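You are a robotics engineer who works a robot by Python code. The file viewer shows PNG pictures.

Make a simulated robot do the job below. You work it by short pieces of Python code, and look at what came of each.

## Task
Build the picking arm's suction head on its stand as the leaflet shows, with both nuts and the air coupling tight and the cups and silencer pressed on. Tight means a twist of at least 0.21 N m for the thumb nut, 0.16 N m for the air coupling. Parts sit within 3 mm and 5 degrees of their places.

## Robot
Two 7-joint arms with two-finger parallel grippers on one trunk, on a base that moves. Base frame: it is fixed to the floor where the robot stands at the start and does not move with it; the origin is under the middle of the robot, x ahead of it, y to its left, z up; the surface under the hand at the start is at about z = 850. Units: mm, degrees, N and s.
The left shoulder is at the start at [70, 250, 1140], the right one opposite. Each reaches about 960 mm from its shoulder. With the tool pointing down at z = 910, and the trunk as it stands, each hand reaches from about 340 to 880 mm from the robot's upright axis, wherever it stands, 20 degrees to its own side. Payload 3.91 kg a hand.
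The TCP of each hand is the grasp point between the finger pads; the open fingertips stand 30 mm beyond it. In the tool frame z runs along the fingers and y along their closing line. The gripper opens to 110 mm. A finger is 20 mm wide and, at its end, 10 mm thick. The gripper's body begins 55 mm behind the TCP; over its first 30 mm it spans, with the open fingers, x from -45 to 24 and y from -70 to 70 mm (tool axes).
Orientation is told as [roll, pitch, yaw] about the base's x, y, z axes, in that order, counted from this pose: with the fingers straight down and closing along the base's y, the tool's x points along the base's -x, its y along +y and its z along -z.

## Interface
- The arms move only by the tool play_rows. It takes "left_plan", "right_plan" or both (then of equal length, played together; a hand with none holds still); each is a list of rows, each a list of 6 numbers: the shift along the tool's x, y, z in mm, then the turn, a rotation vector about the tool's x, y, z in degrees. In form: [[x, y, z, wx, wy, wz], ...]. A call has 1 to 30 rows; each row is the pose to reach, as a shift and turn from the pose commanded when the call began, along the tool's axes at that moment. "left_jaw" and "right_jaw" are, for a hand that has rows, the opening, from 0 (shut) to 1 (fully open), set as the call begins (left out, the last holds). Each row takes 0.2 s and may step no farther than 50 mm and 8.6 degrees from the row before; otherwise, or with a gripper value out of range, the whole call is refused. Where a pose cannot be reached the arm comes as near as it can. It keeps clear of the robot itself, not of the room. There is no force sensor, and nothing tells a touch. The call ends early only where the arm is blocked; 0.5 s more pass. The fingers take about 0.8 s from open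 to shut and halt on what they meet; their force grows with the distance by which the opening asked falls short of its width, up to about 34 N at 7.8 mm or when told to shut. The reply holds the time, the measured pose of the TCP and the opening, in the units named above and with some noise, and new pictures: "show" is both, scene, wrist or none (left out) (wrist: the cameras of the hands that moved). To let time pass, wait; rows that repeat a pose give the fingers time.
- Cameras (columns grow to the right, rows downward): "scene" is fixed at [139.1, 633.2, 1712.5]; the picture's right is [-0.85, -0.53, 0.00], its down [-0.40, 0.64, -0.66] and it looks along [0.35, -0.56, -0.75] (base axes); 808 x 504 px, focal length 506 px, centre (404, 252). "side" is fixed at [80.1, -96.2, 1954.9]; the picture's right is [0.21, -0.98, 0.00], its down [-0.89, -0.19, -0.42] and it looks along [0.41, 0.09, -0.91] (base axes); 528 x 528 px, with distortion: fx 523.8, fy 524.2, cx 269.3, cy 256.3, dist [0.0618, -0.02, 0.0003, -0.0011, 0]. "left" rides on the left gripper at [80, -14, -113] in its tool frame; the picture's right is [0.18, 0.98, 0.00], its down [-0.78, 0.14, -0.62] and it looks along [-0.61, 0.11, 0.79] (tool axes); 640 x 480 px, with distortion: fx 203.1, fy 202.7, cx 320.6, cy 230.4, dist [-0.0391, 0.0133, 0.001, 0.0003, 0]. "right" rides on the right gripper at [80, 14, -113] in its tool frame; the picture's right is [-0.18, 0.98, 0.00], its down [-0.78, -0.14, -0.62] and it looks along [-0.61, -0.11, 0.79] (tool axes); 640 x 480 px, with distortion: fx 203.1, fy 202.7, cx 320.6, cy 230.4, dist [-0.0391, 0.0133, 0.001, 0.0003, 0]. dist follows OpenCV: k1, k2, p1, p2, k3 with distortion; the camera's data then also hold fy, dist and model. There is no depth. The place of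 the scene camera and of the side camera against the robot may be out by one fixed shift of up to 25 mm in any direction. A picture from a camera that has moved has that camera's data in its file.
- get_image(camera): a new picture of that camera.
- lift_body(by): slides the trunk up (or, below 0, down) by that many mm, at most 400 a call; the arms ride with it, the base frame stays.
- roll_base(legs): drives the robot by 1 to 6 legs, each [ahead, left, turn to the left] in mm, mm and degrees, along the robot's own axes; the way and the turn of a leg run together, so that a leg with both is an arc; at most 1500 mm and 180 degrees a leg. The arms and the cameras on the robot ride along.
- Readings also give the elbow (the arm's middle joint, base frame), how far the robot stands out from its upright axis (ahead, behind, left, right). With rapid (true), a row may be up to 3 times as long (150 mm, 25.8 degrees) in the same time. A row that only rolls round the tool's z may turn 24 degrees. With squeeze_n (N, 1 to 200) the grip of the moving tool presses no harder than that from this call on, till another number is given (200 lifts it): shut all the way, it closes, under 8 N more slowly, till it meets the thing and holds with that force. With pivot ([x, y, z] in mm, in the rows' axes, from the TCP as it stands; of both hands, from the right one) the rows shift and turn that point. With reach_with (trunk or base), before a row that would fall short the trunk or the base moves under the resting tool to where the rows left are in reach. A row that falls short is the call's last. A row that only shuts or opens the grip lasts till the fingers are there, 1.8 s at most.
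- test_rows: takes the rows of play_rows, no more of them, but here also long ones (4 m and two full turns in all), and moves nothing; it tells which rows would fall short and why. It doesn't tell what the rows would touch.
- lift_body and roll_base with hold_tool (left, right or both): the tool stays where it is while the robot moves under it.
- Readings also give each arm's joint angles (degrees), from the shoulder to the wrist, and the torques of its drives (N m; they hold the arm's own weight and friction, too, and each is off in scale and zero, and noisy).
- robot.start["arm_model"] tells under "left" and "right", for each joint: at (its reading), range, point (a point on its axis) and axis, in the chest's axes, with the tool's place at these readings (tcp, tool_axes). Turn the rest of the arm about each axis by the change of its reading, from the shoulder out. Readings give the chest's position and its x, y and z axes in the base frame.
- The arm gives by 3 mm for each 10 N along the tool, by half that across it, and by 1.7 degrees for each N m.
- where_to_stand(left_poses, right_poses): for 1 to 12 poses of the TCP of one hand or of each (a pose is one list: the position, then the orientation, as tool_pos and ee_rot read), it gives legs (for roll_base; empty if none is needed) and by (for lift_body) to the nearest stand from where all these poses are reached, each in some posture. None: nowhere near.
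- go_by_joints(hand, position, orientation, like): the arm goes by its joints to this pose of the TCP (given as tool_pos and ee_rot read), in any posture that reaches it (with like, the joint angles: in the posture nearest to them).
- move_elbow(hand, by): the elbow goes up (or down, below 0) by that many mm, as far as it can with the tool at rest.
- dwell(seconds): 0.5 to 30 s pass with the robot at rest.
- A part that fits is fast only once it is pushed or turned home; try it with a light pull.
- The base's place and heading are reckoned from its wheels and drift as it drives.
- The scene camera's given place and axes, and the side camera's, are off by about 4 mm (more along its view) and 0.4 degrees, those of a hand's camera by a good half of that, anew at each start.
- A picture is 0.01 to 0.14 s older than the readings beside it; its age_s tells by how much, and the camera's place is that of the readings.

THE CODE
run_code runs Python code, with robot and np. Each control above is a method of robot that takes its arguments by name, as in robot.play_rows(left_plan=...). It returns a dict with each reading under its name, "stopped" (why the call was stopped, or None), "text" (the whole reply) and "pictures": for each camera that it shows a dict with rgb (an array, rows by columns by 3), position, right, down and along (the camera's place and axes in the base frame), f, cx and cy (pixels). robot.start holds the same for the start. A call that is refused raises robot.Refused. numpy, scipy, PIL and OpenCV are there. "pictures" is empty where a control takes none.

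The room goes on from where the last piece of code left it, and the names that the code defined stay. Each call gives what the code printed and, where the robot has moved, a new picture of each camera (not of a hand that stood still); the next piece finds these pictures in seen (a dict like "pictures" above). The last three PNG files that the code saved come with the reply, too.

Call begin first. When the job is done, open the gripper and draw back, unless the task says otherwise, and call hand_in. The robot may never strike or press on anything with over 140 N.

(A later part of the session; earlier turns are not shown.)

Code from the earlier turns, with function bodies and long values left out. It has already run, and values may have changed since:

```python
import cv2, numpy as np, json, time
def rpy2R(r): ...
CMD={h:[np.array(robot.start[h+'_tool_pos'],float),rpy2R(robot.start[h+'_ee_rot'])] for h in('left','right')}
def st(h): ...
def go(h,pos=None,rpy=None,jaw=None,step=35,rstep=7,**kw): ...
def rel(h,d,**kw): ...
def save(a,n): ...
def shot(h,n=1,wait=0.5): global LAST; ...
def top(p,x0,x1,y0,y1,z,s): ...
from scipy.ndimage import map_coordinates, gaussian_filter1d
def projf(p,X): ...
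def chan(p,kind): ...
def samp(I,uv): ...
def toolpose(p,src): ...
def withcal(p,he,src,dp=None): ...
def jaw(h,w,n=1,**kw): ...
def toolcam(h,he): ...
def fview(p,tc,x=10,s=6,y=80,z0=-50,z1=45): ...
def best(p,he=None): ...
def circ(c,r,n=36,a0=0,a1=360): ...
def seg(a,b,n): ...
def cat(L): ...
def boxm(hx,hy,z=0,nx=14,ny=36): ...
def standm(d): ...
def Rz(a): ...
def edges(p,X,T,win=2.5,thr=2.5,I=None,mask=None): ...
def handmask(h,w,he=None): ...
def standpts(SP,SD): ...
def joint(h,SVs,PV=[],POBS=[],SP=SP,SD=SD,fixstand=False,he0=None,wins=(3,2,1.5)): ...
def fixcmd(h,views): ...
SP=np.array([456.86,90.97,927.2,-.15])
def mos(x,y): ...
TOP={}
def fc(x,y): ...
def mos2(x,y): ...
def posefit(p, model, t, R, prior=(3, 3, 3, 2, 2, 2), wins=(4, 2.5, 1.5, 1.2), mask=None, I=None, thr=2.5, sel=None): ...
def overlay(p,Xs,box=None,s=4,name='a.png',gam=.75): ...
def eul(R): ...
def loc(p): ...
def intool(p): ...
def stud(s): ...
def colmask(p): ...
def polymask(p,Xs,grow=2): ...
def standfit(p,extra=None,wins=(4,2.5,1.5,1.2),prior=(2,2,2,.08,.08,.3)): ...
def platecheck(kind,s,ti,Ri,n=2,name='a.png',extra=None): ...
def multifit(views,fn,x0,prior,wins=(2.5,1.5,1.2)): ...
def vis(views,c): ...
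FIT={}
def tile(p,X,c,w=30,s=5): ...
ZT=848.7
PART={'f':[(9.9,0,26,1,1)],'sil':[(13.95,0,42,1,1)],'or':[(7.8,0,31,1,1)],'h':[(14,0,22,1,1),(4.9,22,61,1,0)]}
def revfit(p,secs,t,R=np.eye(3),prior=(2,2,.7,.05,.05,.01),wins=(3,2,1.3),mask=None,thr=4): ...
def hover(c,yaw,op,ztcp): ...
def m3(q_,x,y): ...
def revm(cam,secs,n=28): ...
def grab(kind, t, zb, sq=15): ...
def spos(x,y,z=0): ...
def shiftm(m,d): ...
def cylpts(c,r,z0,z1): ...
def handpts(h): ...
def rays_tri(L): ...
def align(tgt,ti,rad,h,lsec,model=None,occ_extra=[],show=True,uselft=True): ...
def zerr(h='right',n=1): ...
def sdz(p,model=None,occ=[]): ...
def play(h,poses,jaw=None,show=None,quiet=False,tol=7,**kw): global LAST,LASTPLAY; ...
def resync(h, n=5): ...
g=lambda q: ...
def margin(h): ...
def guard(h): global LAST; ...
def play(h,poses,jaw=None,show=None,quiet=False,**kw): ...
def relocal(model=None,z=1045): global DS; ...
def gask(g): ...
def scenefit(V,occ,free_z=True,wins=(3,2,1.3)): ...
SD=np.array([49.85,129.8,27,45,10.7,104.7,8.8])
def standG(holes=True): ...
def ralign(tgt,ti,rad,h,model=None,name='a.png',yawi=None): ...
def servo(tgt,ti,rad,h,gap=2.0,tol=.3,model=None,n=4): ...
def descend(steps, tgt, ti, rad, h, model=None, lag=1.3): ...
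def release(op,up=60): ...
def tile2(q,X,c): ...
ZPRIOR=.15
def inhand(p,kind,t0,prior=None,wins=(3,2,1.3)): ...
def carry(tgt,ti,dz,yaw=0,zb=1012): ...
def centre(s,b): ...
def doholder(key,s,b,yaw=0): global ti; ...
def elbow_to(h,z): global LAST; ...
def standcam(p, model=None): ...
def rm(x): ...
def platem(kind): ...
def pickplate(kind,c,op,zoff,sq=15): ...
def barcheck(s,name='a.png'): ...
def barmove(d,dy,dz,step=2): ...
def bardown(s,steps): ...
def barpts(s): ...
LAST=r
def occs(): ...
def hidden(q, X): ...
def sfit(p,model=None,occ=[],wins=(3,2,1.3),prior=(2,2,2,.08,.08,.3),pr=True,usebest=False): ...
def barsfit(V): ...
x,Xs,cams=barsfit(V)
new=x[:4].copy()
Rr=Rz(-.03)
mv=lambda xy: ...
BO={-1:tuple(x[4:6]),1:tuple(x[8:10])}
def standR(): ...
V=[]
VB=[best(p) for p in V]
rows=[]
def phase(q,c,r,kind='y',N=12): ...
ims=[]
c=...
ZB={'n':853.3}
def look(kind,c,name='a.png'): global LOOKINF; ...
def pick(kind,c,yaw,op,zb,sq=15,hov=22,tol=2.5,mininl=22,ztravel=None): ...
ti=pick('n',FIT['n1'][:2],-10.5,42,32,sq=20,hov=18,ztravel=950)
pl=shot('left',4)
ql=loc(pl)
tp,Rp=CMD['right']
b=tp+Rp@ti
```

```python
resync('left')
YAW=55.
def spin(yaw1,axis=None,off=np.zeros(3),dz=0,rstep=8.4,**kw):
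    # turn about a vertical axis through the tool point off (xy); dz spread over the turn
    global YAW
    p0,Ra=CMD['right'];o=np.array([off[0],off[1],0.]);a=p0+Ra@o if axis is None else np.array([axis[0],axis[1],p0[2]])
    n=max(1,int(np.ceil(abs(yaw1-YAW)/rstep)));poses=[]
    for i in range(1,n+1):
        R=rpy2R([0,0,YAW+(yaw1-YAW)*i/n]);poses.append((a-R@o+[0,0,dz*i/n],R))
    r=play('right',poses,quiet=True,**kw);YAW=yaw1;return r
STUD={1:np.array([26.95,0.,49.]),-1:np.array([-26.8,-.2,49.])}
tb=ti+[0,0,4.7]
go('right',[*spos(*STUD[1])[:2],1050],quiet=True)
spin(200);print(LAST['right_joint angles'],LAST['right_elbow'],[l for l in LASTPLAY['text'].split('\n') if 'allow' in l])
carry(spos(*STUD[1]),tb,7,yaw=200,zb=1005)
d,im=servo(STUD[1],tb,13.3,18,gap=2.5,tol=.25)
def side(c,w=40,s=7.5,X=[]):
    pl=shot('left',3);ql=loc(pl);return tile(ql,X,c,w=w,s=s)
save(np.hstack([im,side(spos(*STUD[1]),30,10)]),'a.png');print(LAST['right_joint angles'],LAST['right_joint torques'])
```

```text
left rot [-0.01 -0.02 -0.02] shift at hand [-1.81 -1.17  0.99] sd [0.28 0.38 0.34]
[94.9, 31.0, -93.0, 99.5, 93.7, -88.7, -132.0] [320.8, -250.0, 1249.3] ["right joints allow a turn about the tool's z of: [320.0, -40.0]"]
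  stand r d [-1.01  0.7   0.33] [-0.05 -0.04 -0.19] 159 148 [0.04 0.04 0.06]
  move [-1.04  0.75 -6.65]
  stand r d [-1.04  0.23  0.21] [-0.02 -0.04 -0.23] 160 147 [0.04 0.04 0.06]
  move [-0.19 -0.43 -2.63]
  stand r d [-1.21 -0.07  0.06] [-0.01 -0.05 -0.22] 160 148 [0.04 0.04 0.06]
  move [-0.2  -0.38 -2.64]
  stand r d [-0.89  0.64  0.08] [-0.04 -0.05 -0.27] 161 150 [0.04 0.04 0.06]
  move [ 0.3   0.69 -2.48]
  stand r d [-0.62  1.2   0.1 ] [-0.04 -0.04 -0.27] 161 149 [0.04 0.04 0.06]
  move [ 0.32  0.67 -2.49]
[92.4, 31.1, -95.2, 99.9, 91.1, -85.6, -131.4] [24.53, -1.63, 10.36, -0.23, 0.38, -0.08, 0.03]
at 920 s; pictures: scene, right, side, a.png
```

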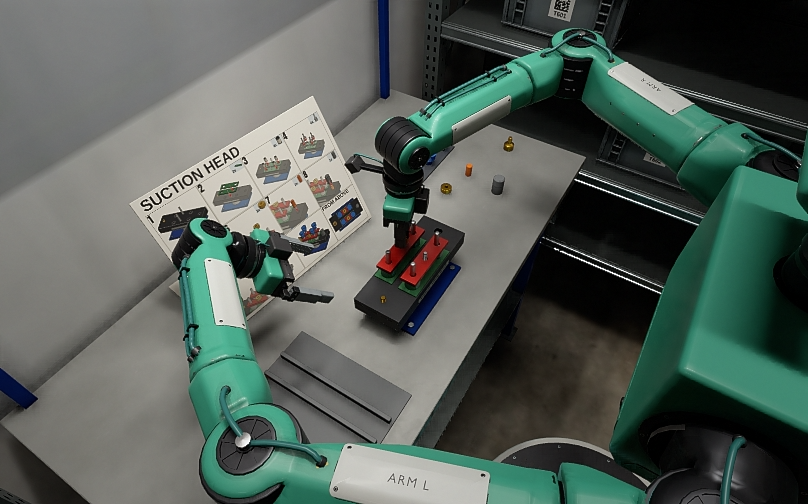

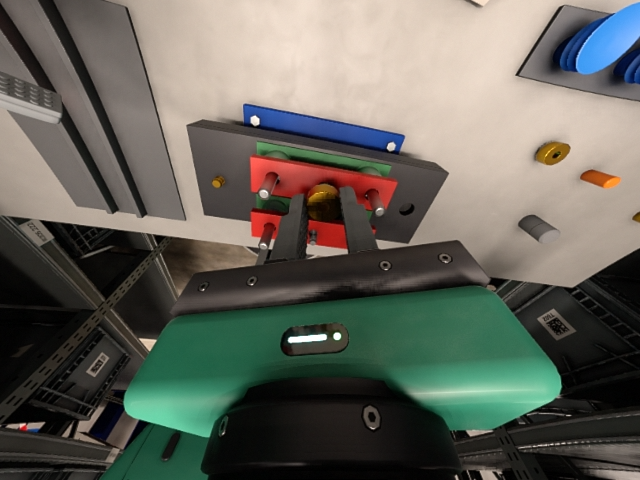

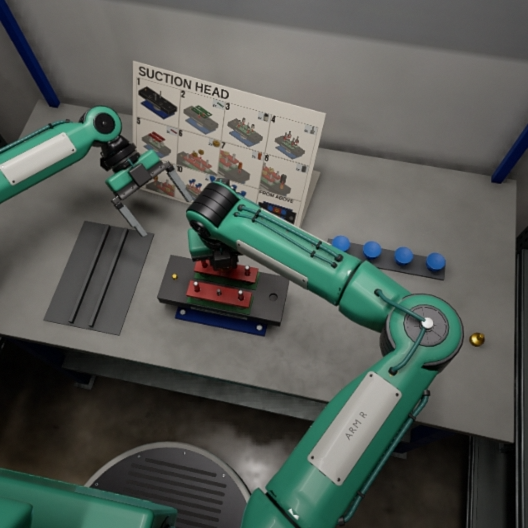

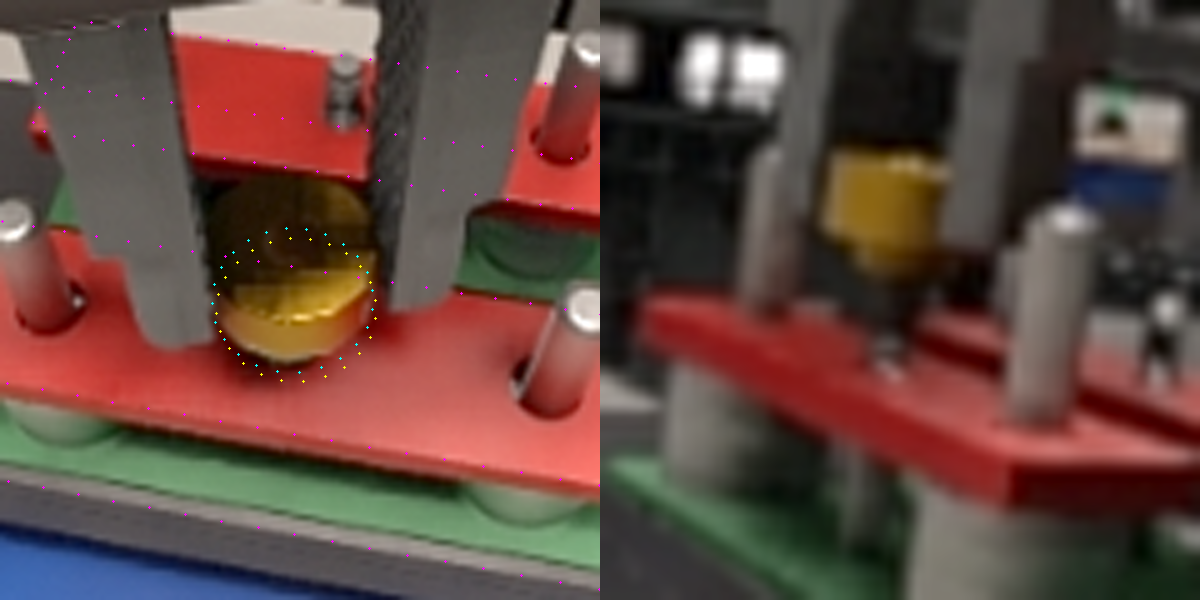

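```python
for i in range(4):
    rel('right',[d[0]*.5,d[1]*.5,0],quiet=True);d,im=ralign(STUD[1],tb,13.3,18,name=None)
    if np.hypot(d[0],d[1])<.35: break
d,im=descend([2,1.5,1.5,1.5,1.5,1.5,1.5,1.5],STUD[1],tb,13.3,18,lag=1.3)
p=shot('right',2);inhand(p,'n',ti,prior=(2,.4,1,.5,1,.01))
save(np.hstack([im,side(spos(*STUD[1]),30,10)]),'a.png')
```

```text
stand r d [-0.53 -0.22  0.24] [-0.03 -0.03 -0.19] 161 141 [0.04 0.04 0.06]
  move [ 0.25 -1.05 -2.36]
  stand r d [-0.74 -0.03  0.31] [-0.02 -0.06 -0.22] 160 147 [0.04 0.04 0.06]
  move [-0.1  -0.39 -2.27]
  stand r d [-0.77 -0.22  0.31] [-0.02 -0.04 -0.23] 158 146 [0.04 0.04 0.06]
  move [-0.07 -0.4  -2.28]
  stand r d [-0.8  -0.44  0.31] [-0.01 -0.04 -0.23] 160 145 [0.04 0.04 0.07]
  move [-0.05 -0.42 -2.28]
  stand r d [-0.82 -0.45  0.31] [-0.01 -0.03 -0.22] 159 146 [0.04 0.04 0.06]
  move [-0.07 -0.42 -2.29]
  stand r d [-1.19 -0.1  -0.23] [-0.05 -0.01 -0.25] 159 146 [0.04 0.04 0.06]
  move [-0.55 -0.04 -0.84]
     depth -0.84 lag 0.55 tq [22.92, -1.68, 10.01, 0.44, 0.97, -0.44, 0.0]
  stand r d [-1.17 -0.27 -0.26] [-0.03 -0.07 -0.28] 163 152 [0.04 0.04 0.06]
  move [-0.51 -0.21  0.66]
     depth 0.66 lag 0.55 tq [23.88, -2.2, 10.32, -0.13, 0.59, -0.2, 0.09]
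  stand r d [-1.14 -0.09 -0.61] [-0.03 -0.03 -0.27] 162 151 [0.04 0.04 0.06]
  move [-0.53 -0.07  1.79]
     depth 1.79 lag 0.92 tq [23.2, -1.1, 9.57, 0.27, 0.98, -0.41, -0.03]
  stand r d [-1.12 -0.05 -0.54] [-0.01 -0.02 -0.27] 160 145 [0.04 0.04 0.06]
  move [-0.53 -0.06  3.36]
     depth 3.36 lag 0.85 tq [22.67, -1.9, 9.44, 0.13, 1.0, -0.41, 0.03]
  stand r d [-1.17  0.05 -0.45] [-0.03 -0.04 -0.32] 160 142 [0.04 0.04 0.06]
  move [-0.57  0.    4.96]
     depth 4.96 lag 0.75 tq [23.18, -0.43, 9.29, 0.43, 0.75, -0.65, -0.03]
  stand r d [-1.16 -0.05 -0.3 ] [-0.07 -0.02 -0.24] 160 143 [0.04 0.04 0.06]
  move [-0.56  0.02  6.59]
     depth 6.59 lag 0.62 tq [23.37, -1.85, 9.81, 0.68, 0.96, -0.48, -0.01]
  stand r d [-1.55 -0.13  0.28] [-0.04 -0.03 -0.26] 155 136 [0.04 0.04 0.06]
  move [-0.95 -0.12  8.69]
     depth 8.69 lag 0.02 tq [23.36, -2.21, 9.55, 1.27, 1.17, -0.62, 0.03]
  stand r d [-1.54 -0.16 -1.21] [-0.05 -0.04 -0.26] 157 137 [0.04 0.04 0.06]
  move [-0.95 -0.15  8.7 ]
     depth 8.7 lag 1.52 tq [22.04, -2.1, 9.34, 1.04, 0.99, -0.44, 0.0]
inhand [ 1.42  0.22 31.7 ] [-0.15 -1.55  0.  ] 55 37 [0.21 0.07 0.36] w 26.2
at 933 s; pictures: scene, right, side, a.png
```

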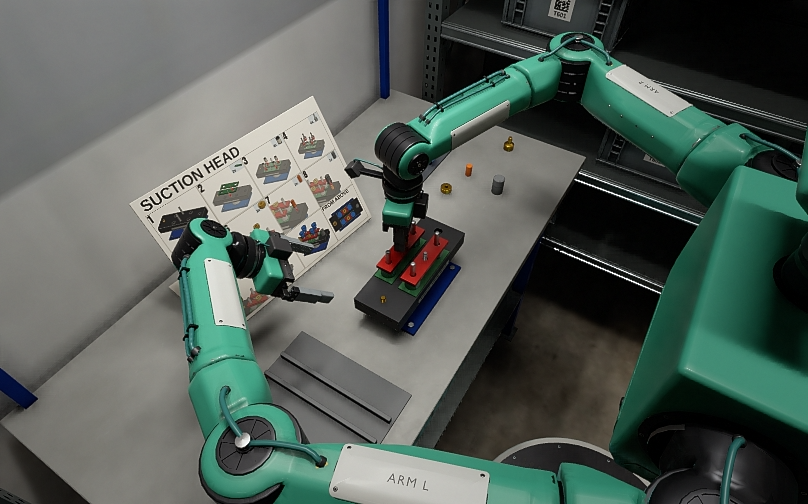

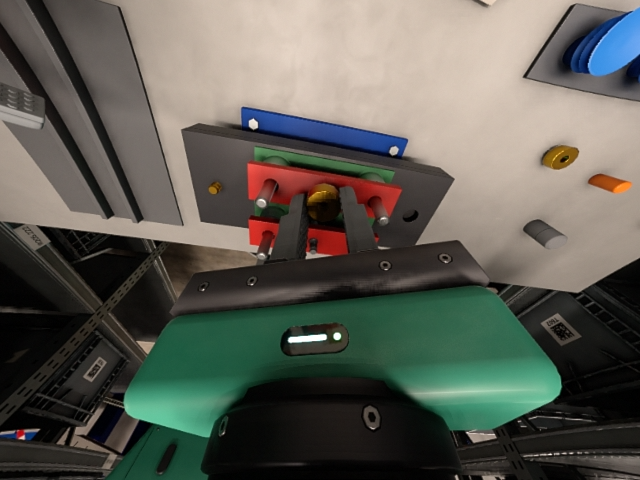

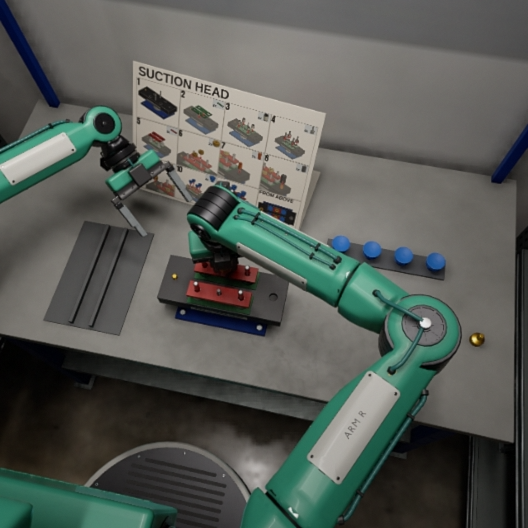

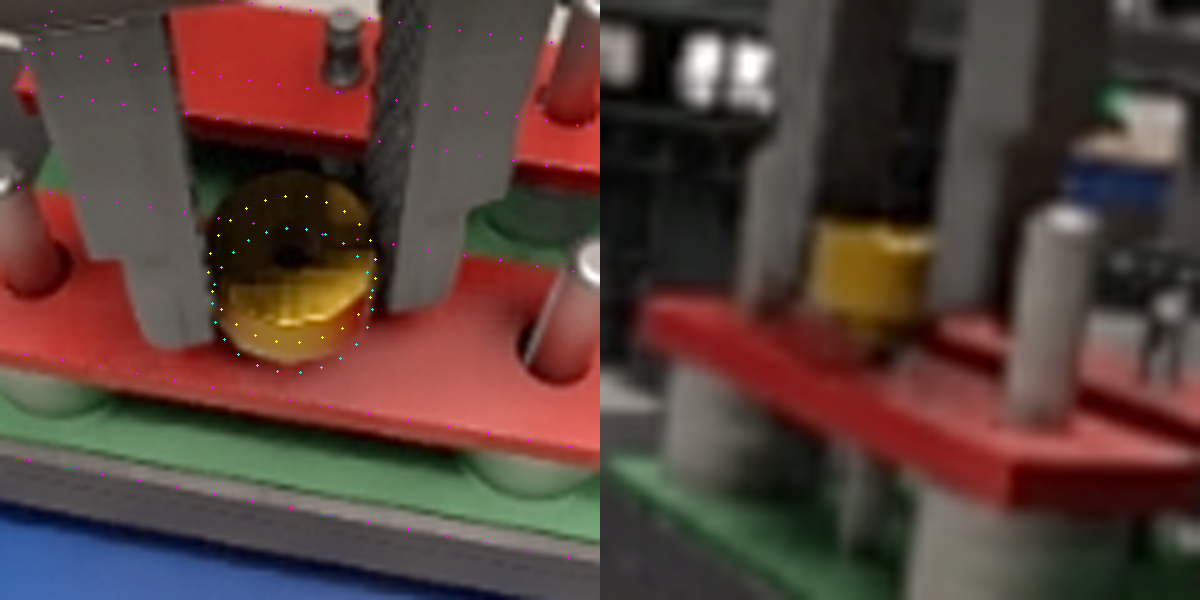

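```python
def tq7(n=4):
    global LAST
    v=[];e=[]
    for i in range(n):
        LAST=robot.dwell(seconds=.5);v.append(LAST['right_joint torques'][6])
    return np.mean(v)
def state(tgt,tb,rad,h):
    p=shot('right',2);tp,Rp=loc(p)['loc'];b=tp+Rp@tb
    q,t,R,inf=sfit(p,occ=[cylpts(b,rad,0,h)]+occs(),pr=False);d=t+R@tgt-b
    ye=eul(p['free'][1]@p['cmd'][1].T)[2]
    tq=tq7(3)
    print('yaw',round(YAW,1),'move/depth',d,'stand dz',round(t[2]-SP[2],2),'inl',inf['inl'],'yawerr',round(ye,2),'tq7',round(tq,3),'w',p['w'],'q7',p['q'][6],'tq',LAST['right_joint torques'][:6])
    return d,t[2]-SP[2],tq,tile(intool(p),[],[0,0,25],w=30,s=6)
ims=[]
rel('right',[-.5,0,0],quiet=True)
for k in range(5):
    spin(YAW-58,off=ti,dz=-.2)
    d,sz,tq,im=state(STUD[1],tb,13.3,18);ims.append(im)
    if abs(tq)>.25: break
    rel('right',[d[0]*.4,d[1]*.4,-np.clip(sz+1.0,-1,1)],quiet=True)
save(np.hstack(ims),'a.png');save(side(spos(*STUD[1]),30,10),'b.png')
```

```text
yaw 142 move/depth [-0.36  0.52  9.46] stand dz -0.66 inl 107 yawerr 0.01 tq7 0.04 w 26.2 q7 -73.2 tq [22.49, -1.1, 9.51, 1.2, 0.97, -0.41]
yaw 84 move/depth [-0.02  0.88  9.21] stand dz -1.44 inl 119 yawerr 0.12 tq7 0.01 w 26.2 q7 -15.4 tq [22.25, -1.48, 8.59, 1.28, 1.0, -0.54]
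yaw 26 move/depth [0.53 0.46 9.28] stand dz -1.08 inl 157 yawerr 0.22 tq7 0.03 w 26.1 q7 42.0 tq [22.08, -0.96, 9.15, 1.33, 1.03, -0.34]
yaw -32 move/depth [ 0.41 -0.59  9.59] stand dz -0.91 inl 155 yawerr 0.09 tq7 0.027 w 26.1 q7 100.0 tq [22.31, -2.83, 9.06, 0.0, 0.72, 0.01]
yaw -90 move/depth [-0.29 -0.81  9.34] stand dz -1.44 inl 99 yawerr -0.1 tq7 0.037 w 26.1 q7 158.2 tq [21.61, -1.26, 8.8, 1.58, 1.08, -0.53]
at 955 s; pictures: scene, right, side, a.png, b.png
```

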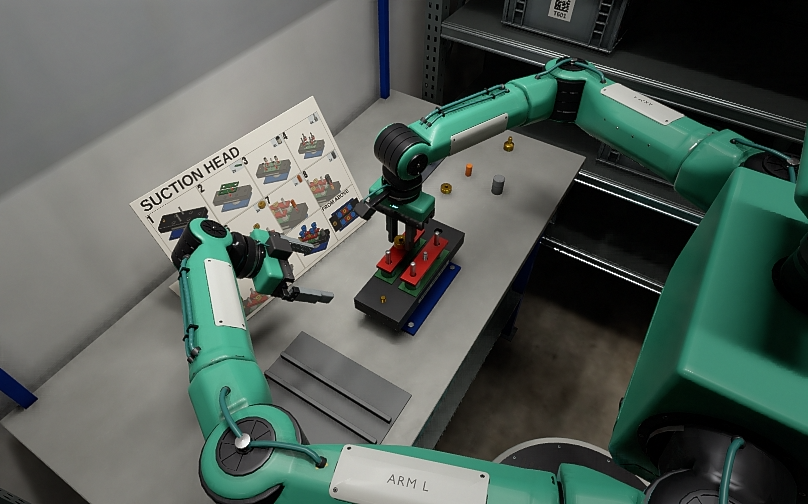

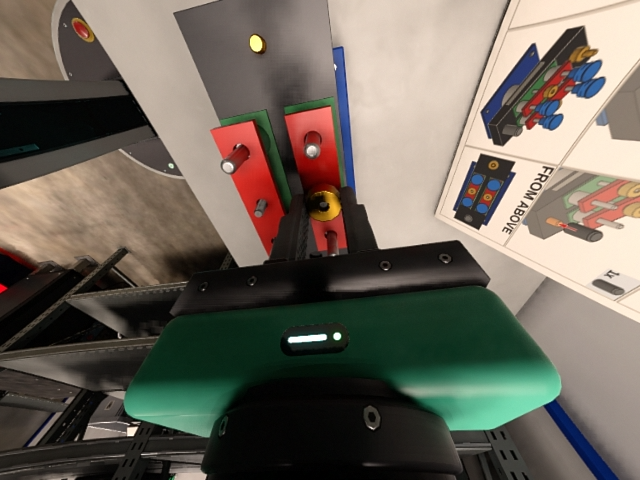

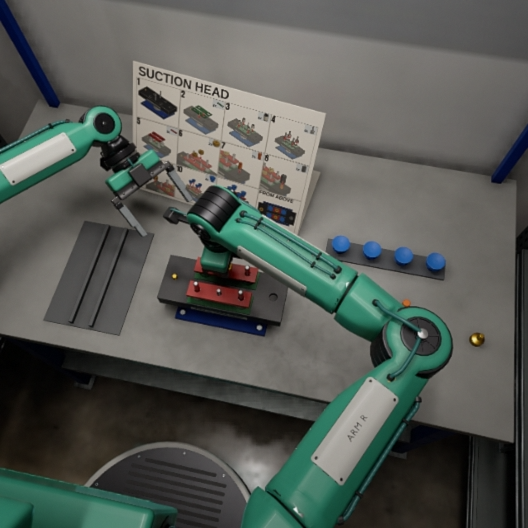

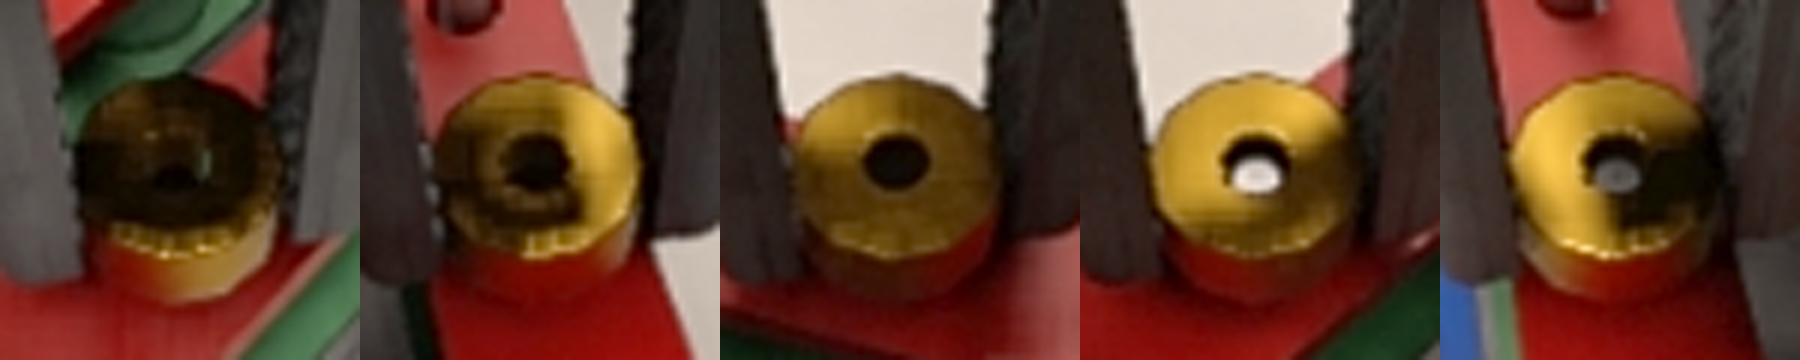

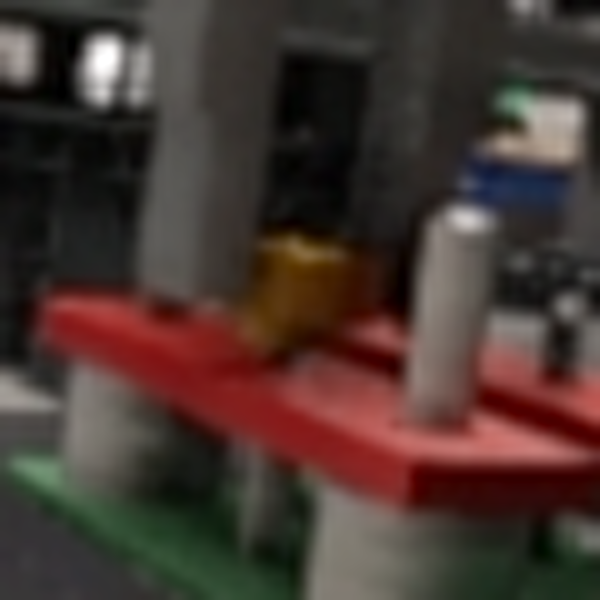

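```python
rel('right',[0,0,1.3],quiet=True);state(STUD[1],tb,13.3,18)
rel('right',[0,0,1.5],quiet=True);state(STUD[1],tb,13.3,18)
rel('right',[0,0,1],quiet=True);_=state(STUD[1],tb,13.3,18)
p=shot('right',2);t_,_,im=inhand(p,'n',ti,prior=(2,.4,1,.5,1,.01));save(np.hstack([im,side(spos(*STUD[1]),25,10)]),'a.png')
```

```text
yaw -90 move/depth [-0.31 -0.82  9.25] stand dz 0.21 inl 99 yawerr -0.11 tq7 0.023 w 26.1 q7 158.3 tq [23.51, -1.77, 9.82, 1.69, 1.11, -0.59]
yaw -90 move/depth [-0.3  -0.82  9.23] stand dz 1.69 inl 100 yawerr -0.11 tq7 -0.003 w 26.1 q7 158.4 tq [24.13, -1.6, 10.45, 1.83, 1.22, -0.67]
yaw -90 move/depth [-0.32 -0.83  9.18] stand dz 2.64 inl 100 yawerr -0.12 tq7 -0.003 w 26.1 q7 158.4 tq [25.39, -1.15, 11.22, 2.09, 1.22, -0.68]
inhand [ 0.96  0.14 33.18] [0.14 0.18 0.  ] 64 42 [0.24 0.08 0.4 ] w 26.1
at 963 s; pictures: scene, side, a.png
```

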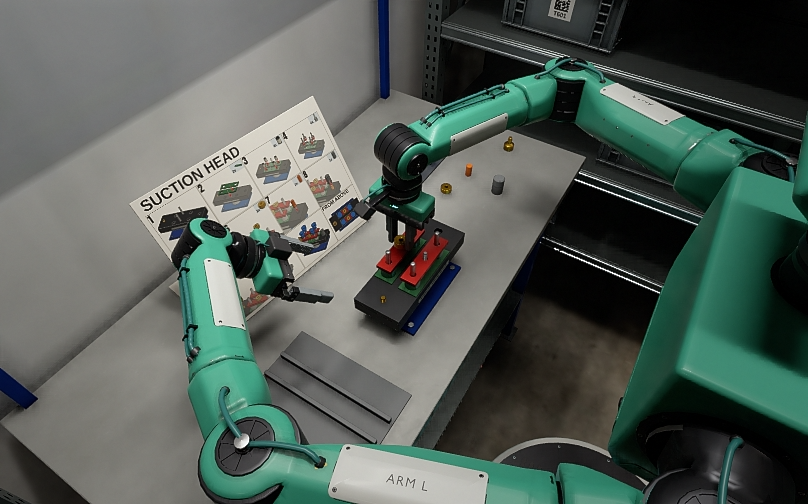

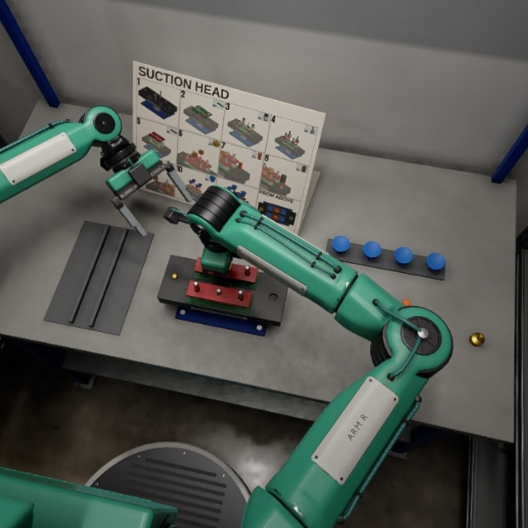

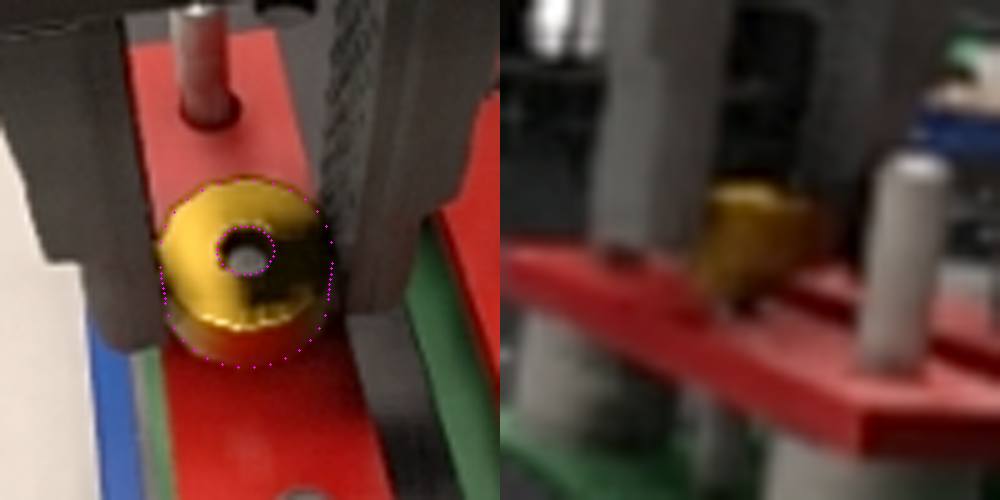

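```python
import inspect
print(tb, STUD)
rel('right',[0,0,-2.6],step=1.5,quiet=True)
d,dz,tq,im=state(np.array(STUD[1]),tb,13.5,17.7)
im2=side(spos(*STUD[1]),w=40,s=7.5)
print(im.shape,im2.shape)
save(im,'a.png');save(im2,'b.png')
```

```text
[ 0.96  0.03 36.66] {1: array([26.95,  0.  , 49.  ]), -1: array([-26.8,  -0.2,  49. ])}
yaw -90 move/depth [-0.3  -0.8   9.36] stand dz 0.21 inl 102 yawerr -0.11 tq7 -0.003 w 26.1 q7 158.2 tq [23.5, -0.13, 10.25, 1.09, 0.82, -0.77]
(360, 360, 3) (600, 600, 3)
at 966 s; pictures: scene, side, a.png, b.png
```

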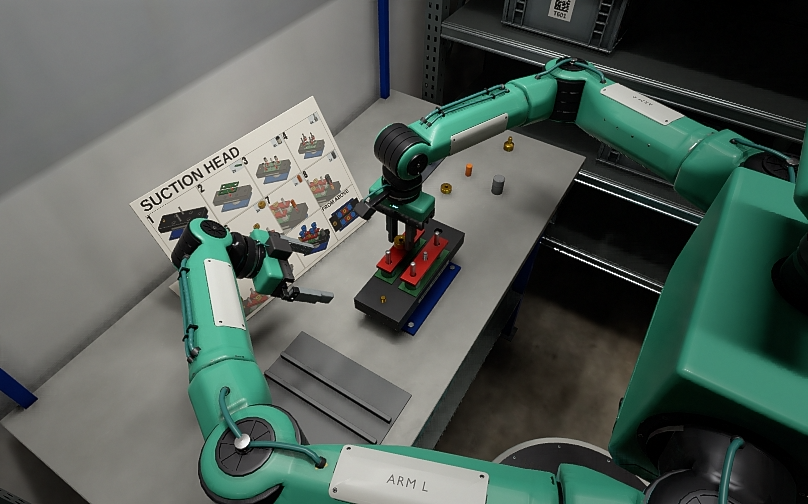

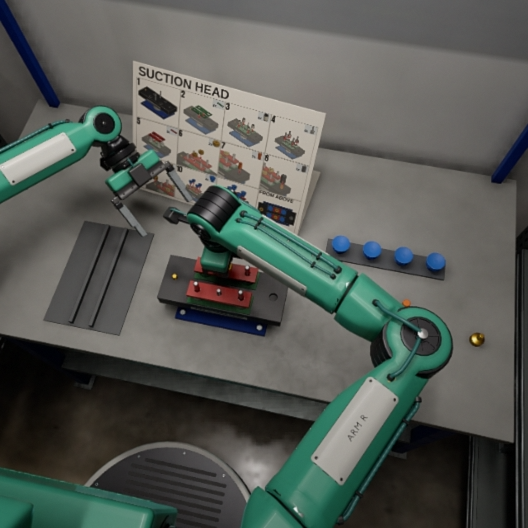

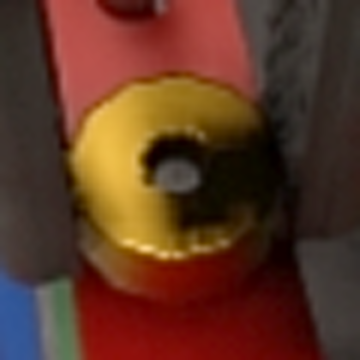

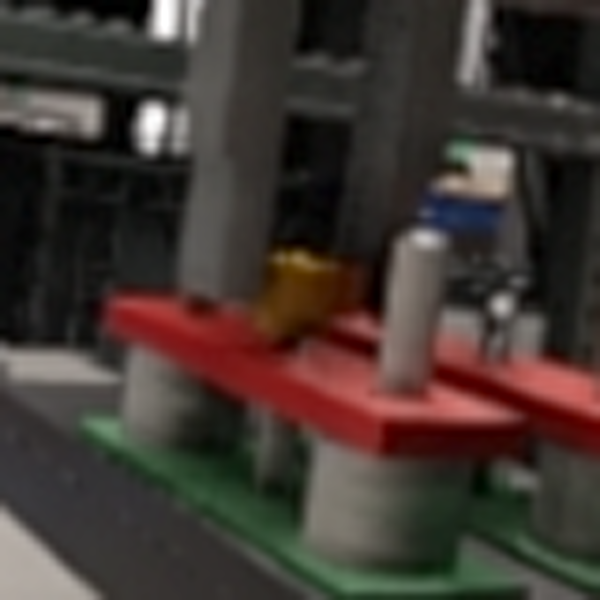

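```python
AX=(CMD['right'][0]+CMD['right'][1]@np.array([tb[0],tb[1],0]))[:2]+np.array([-.3,-.8])*.8
print(AX)
jaw('right',35,quiet=True)
spin(210,axis=AX,rstep=20)
p=shot('right',2)
tb0=np.array([0,0,tb[2]])
d,dz,tq,im=state(np.array(STUD[1]),tb0,13.5,17.7)
im2=side(spos(*STUD[1]),w=40,s=4.5)
save(np.hstack([im,im2]),'a.png');st('right')
```

```text
[482.01  89.06]
yaw 210 move/depth [0.33 1.03 9.3 ] stand dz 0.13 inl 134 yawerr -0.0 tq7 -0.013 w 35.2 q7 -141.7 tq [24.41, -1.41, 10.55, 0.59, 0.37, -0.02]
r t 973.6 pos [ 482.5   88.  1002.8] rpy [  -0.1    0.3 -150. ] err [ 0.49 -1.06  0.3 ] [ 0.24 -0.21  0.  ] w 35.2
at 974 s; pictures: scene, right, side, a.png
```

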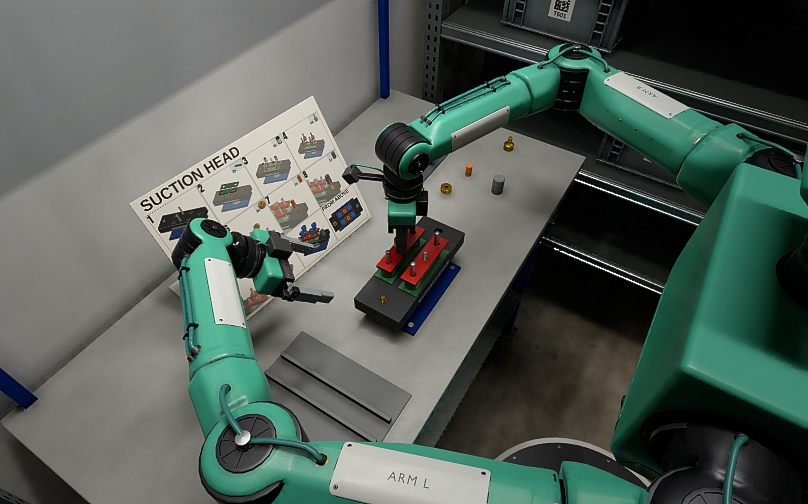

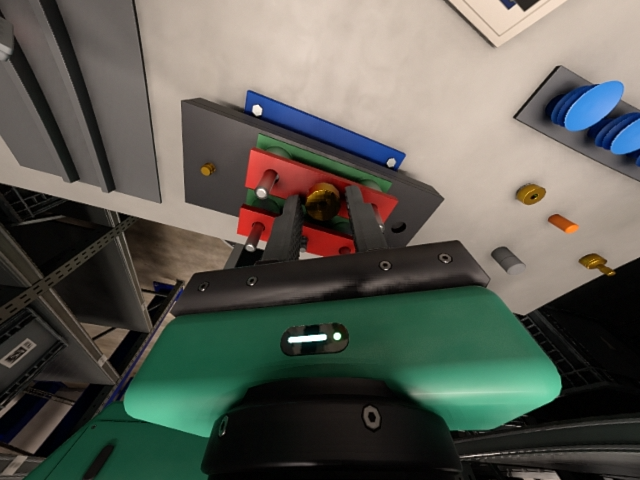

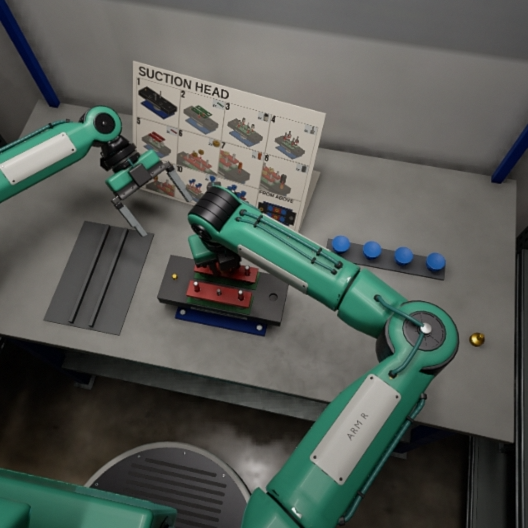

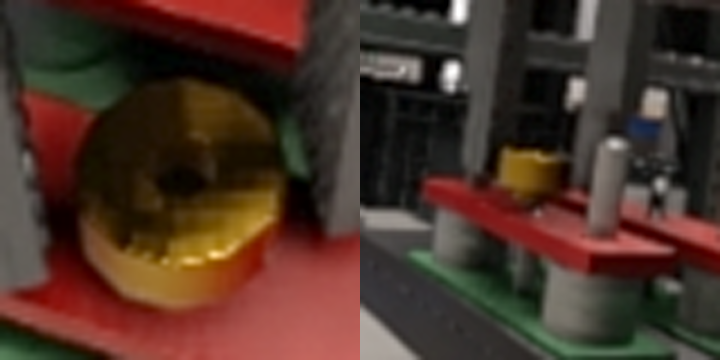

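```python
AX=AX+[.2,.5]
go('right',[AX[0],AX[1],CMD['right'][0][2]],quiet=True)
jaw('right',0,squeeze_n=20,quiet=True)
def screw(yaw_end,tgt,tb0,rad,h,pitch=1.5,step=60,lim=.2,fb=.5):
    ims=[]
    d,dz,tq,im=state(tgt,tb0,rad,h);ims.append(im)
    while YAW>yaw_end+1e-6:
        y1=max(yaw_end,YAW-step)
        dzz=-pitch*(YAW-y1)/360-np.clip(fb*(dz+.2),-.5,.5)
        spin(y1,axis=AX,dz=dzz,rstep=10)
        d,dz,tq,im=state(tgt,tb0,rad,h);ims.append(im)
        if abs(tq)>lim: break
    return ims
ims=screw(-90,np.array(STUD[1]),tb0,13.5,17.7)
im2=side(spos(*STUD[1]),w=40,s=4.5)
save(np.vstack([np.hstack((ims+[im2]*8)[:4]),np.hstack((ims+[im2]*8)[4:8])]),'a.png');st('right')
```

```text
yaw 210 move/depth [0.8  0.65 9.14] stand dz -0.07 inl 134 yawerr 0.03 tq7 -0.05 w 27.3 q7 -141.6 tq [24.42, -2.35, 10.78, -0.24, 0.19, 0.59]
yaw 150 move/depth [ 0.56 -0.64  9.09] stand dz -0.44 inl 111 yawerr -0.19 tq7 0.043 w 26.9 q7 -81.4 tq [25.04, 0.52, 10.45, -1.19, -0.18, -0.73]
yaw 90 move/depth [-0.   -0.12 10.05] stand dz 0.41 inl 99 yawerr -0.21 tq7 -0.003 w 26.5 q7 -21.3 tq [23.02, -0.55, 9.91, 0.9, 0.92, -0.94]
yaw 30 move/depth [0.69 0.66 9.85] stand dz -0.29 inl 161 yawerr -0.28 tq7 -0.003 w 26.1 q7 38.6 tq [22.11, -1.56, 9.64, 0.44, 0.7, -0.08]
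yaw -30 move/depth [ 0.67 -0.66 10.16] stand dz -0.19 inl 164 yawerr -0.01 tq7 0.007 w 26.1 q7 98.5 tq [22.86, -0.52, 10.16, 1.17, 1.19, -0.56]
yaw -90 move/depth [-0.25 -1.07  9.79] stand dz -0.81 inl 91 yawerr -0.08 tq7 0.0 w 26.1 q7 158.4 tq [23.43, -1.41, 9.51, 1.39, 1.04, -0.65]
r t 995.7 pos [ 483.8   89.3 1002.7] rpy [  0.   -0.3 -90.2] err [ 1.59 -0.26  1.66] [-0.3  0.  -0.2] w 26.1
at 996 s; pictures: scene, right, side, a.png
```

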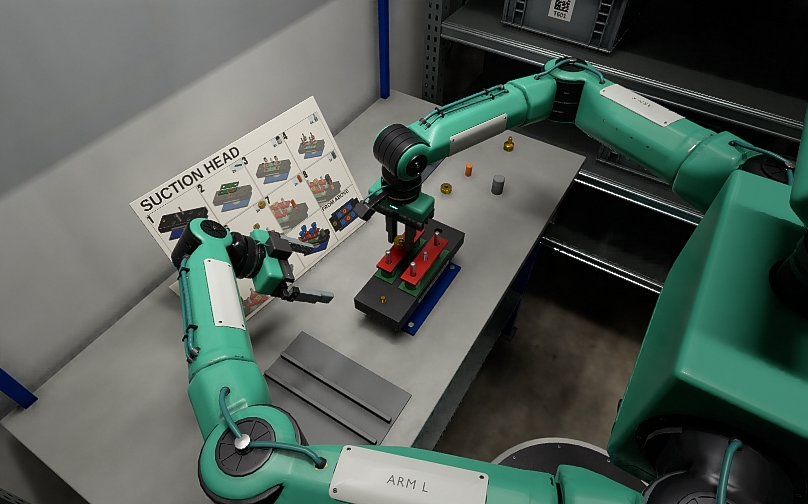

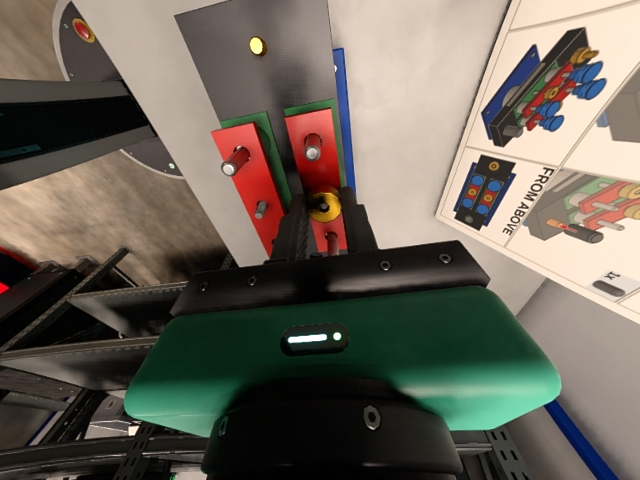

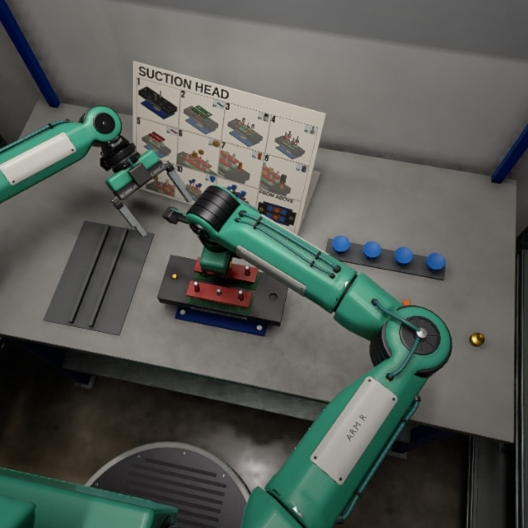

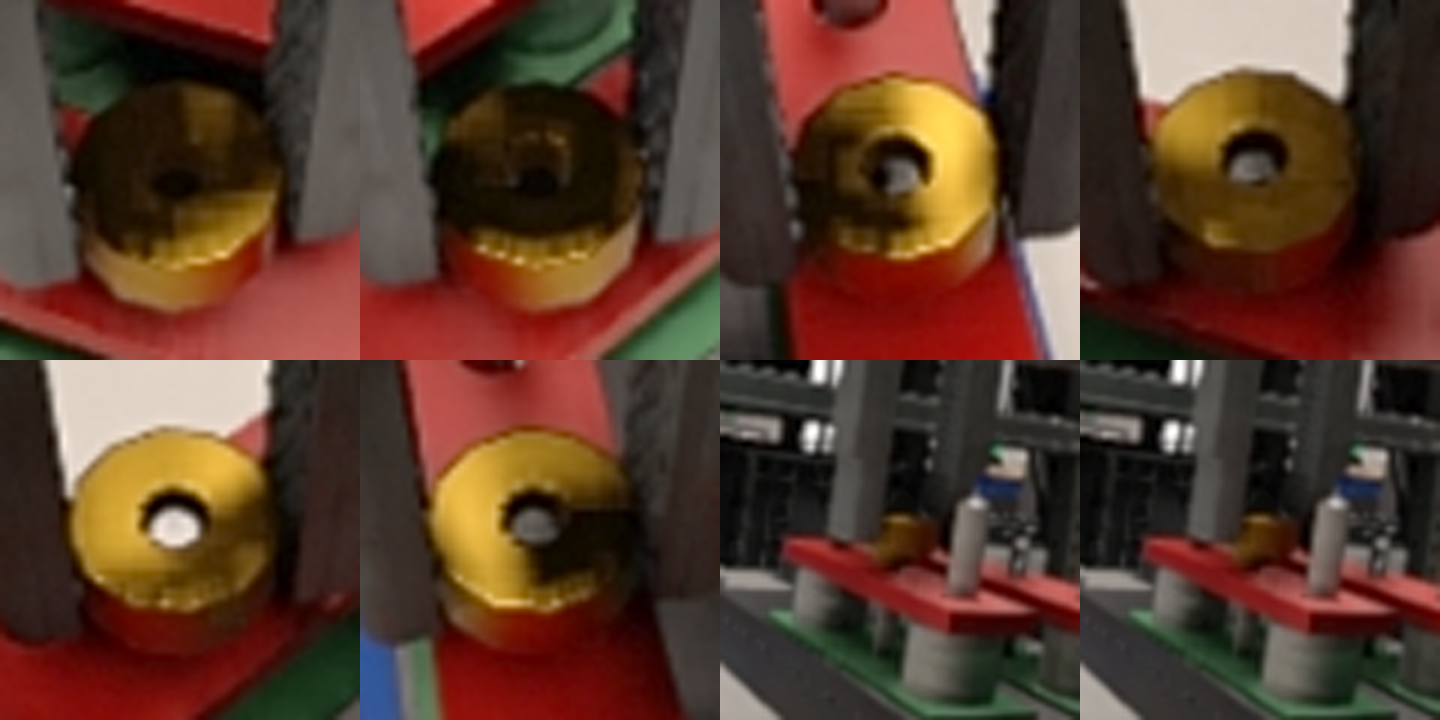

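```python
def stroke(tgt,tb0,rad,h,op=35,sq=10,y0=210,y1=-90,step=60,lim=.13,pitch=1.2):
    jaw('right',op,quiet=True)
    spin(y0,axis=AX,rstep=20)
    jaw('right',0,squeeze_n=sq,quiet=True)
    return screw(y1,tgt,tb0,rad,h,pitch=pitch,step=step,lim=lim,fb=.3)
def grid(ims,n=4):
    ims=list(ims)
    while len(ims)%n: ims.append(np.zeros_like(ims[0]))
    return np.vstack([np.hstack(ims[i:i+n]) for i in range(0,len(ims),n)])
ims=stroke(np.array(STUD[1]),tb0,13.5,17.7)
im2=side(spos(*STUD[1]),w=40,s=4.5)
save(grid(ims+[im2]),'a.png');st('right')
```

```text
yaw 210 move/depth [-0.32  0.06  9.99] stand dz -0.67 inl 133 yawerr -0.12 tq7 -0.003 w 27.5 q7 -141.7 tq [24.09, -1.84, 10.74, 0.55, 0.67, 0.02]
yaw 150 move/depth [-0.35  0.03 10.07] stand dz -0.65 inl 115 yawerr -0.06 tq7 -0.047 w 27.5 q7 -81.8 tq [22.02, 0.52, 8.38, 0.75, 0.49, -0.76]
yaw 90 move/depth [ 0.05  0.36 11.09] stand dz 0.33 inl 95 yawerr 0.27 tq7 -0.007 w 27.4 q7 -22.3 tq [23.78, -0.59, 9.64, 0.99, 0.85, -0.63]
yaw 30 move/depth [ 1.71  1.29 10.96] stand dz -0.13 inl 155 yawerr -0.25 tq7 -0.03 w 26.2 q7 38.0 tq [24.21, -1.45, 10.54, 1.11, 0.03, 0.43]
yaw -30 move/depth [ 1.53 -1.14 11.19] stand dz -0.15 inl 161 yawerr 0.28 tq7 -0.057 w 26.2 q7 96.9 tq [23.38, 1.02, 10.3, 1.17, 0.11, -0.51]
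yaw -90 move/depth [-0.2  -1.51 11.41] stand dz -0.13 inl 96 yawerr -0.14 tq7 -0.02 w 26.2 q7 156.8 tq [22.98, 1.04, 9.09, 0.74, 0.4, -0.95]
r t 1022.3 pos [ 483.7   90.5 1001.3] rpy [  0.2   0.2 -90.1] err [1.49 0.94 1.18] [ 0.2 -0.2 -0.1] w 26.2
at 1022 s; pictures: scene, side, a.png
```

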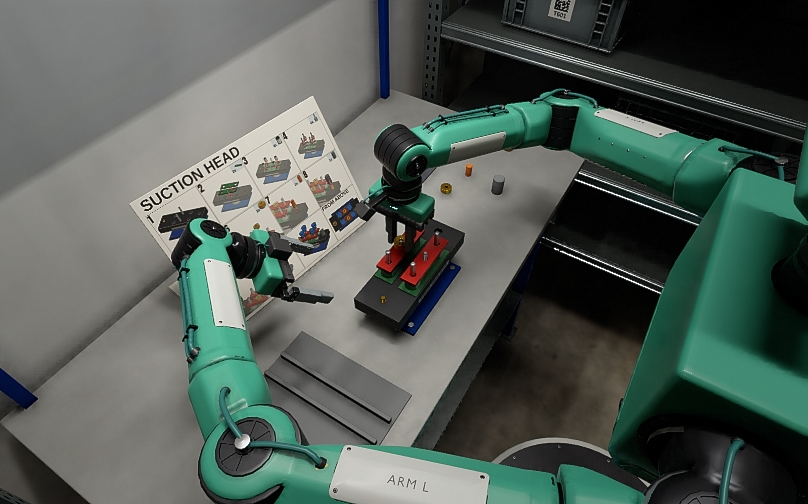

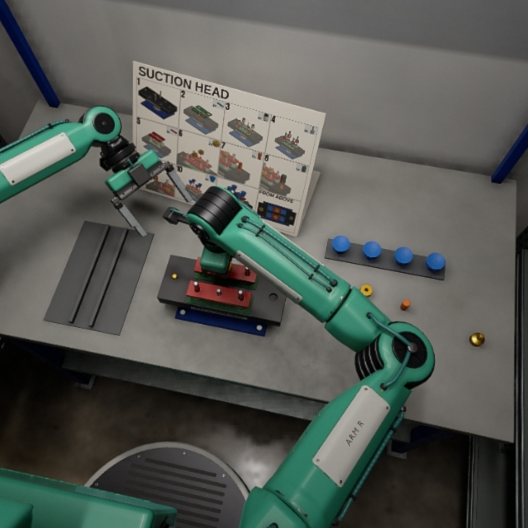

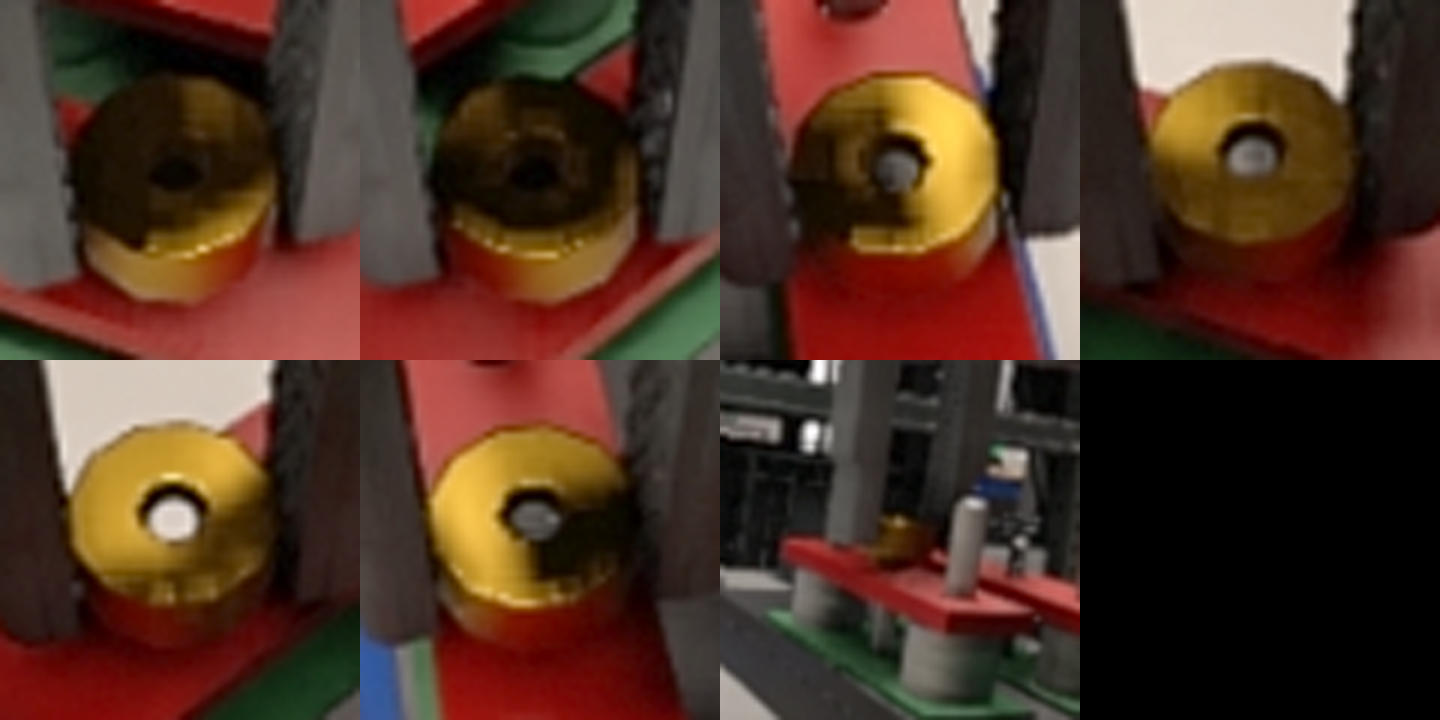

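```python
print(LAST['right_elbow'],margin('right'))
jaw('right',35,quiet=True)
elbow_to('right',1300)
print(LAST['right_elbow'],margin('right'),LAST['right_joint angles'])
ims=stroke(np.array(STUD[1]),tb0,13.5,17.7,pitch=1.5)
im2=side(spos(*STUD[1]),w=40,s=4.5)
save(grid(ims+[im2]),'a.png');st('right');print(LAST['right_elbow'],margin('right'))
```

```text
[313.3, -233.9, 1121.3] 258.3
elbow [318.9, -248.2, 1194.3] [85.5, 30.9, -88.1, 99.5, 85.8, -90.1, 158.4] None 256.3
[318.9, -248.2, 1194.3] 256.3 [85.5, 30.9, -88.1, 99.5, 85.8, -90.1, 158.4]
yaw 210 move/depth [ 0.18  0.37 11.29] stand dz -0.27 inl 130 yawerr 0.19 tq7 -0.003 w 27.3 q7 -141.9 tq [23.63, -2.0, 10.56, 1.0, 0.71, -0.07]
yaw 150 move/depth [ 0.1  -0.18 11.31] stand dz -0.51 inl 114 yawerr 0.05 tq7 -0.05 w 27.2 q7 -82.0 tq [23.18, 0.02, 9.13, -0.22, 0.07, -0.4]
yaw 90 move/depth [ 0.05  0.47 12.28] stand dz 0.32 inl 93 yawerr -0.06 tq7 0.023 w 26.9 q7 -22.0 tq [23.4, -0.25, 9.56, 1.26, 0.9, -0.65]
yaw 30 move/depth [ 0.54  0.62 12.02] stand dz -0.29 inl 167 yawerr 0.05 tq7 -0.02 w 26.5 q7 37.6 tq [23.24, -0.37, 9.26, 1.01, 0.89, -0.67]
yaw -30 move/depth [ 0.74 -0.7  12.36] stand dz -0.19 inl 164 yawerr -0.01 tq7 -0.013 w 26.4 q7 97.2 tq [23.54, 0.6, 9.87, 1.1, 0.71, -0.68]
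yaw -90 move/depth [-0.22 -1.06 12.53] stand dz -0.26 inl 100 yawerr 0.21 tq7 0.03 w 26.4 q7 156.4 tq [22.16, 0.36, 8.7, 1.86, 0.63, -0.73]
r t 1050.0 pos [ 482.4   89.3 1000. ] rpy [  0.2   0.1 -89.8] err [ 0.19 -0.26  1.15] [ 0.1 -0.2  0.2] w 26.4
[313.5, -239.0, 1127.4] 257.3
at 1050 s; pictures: scene, side, a.png
```

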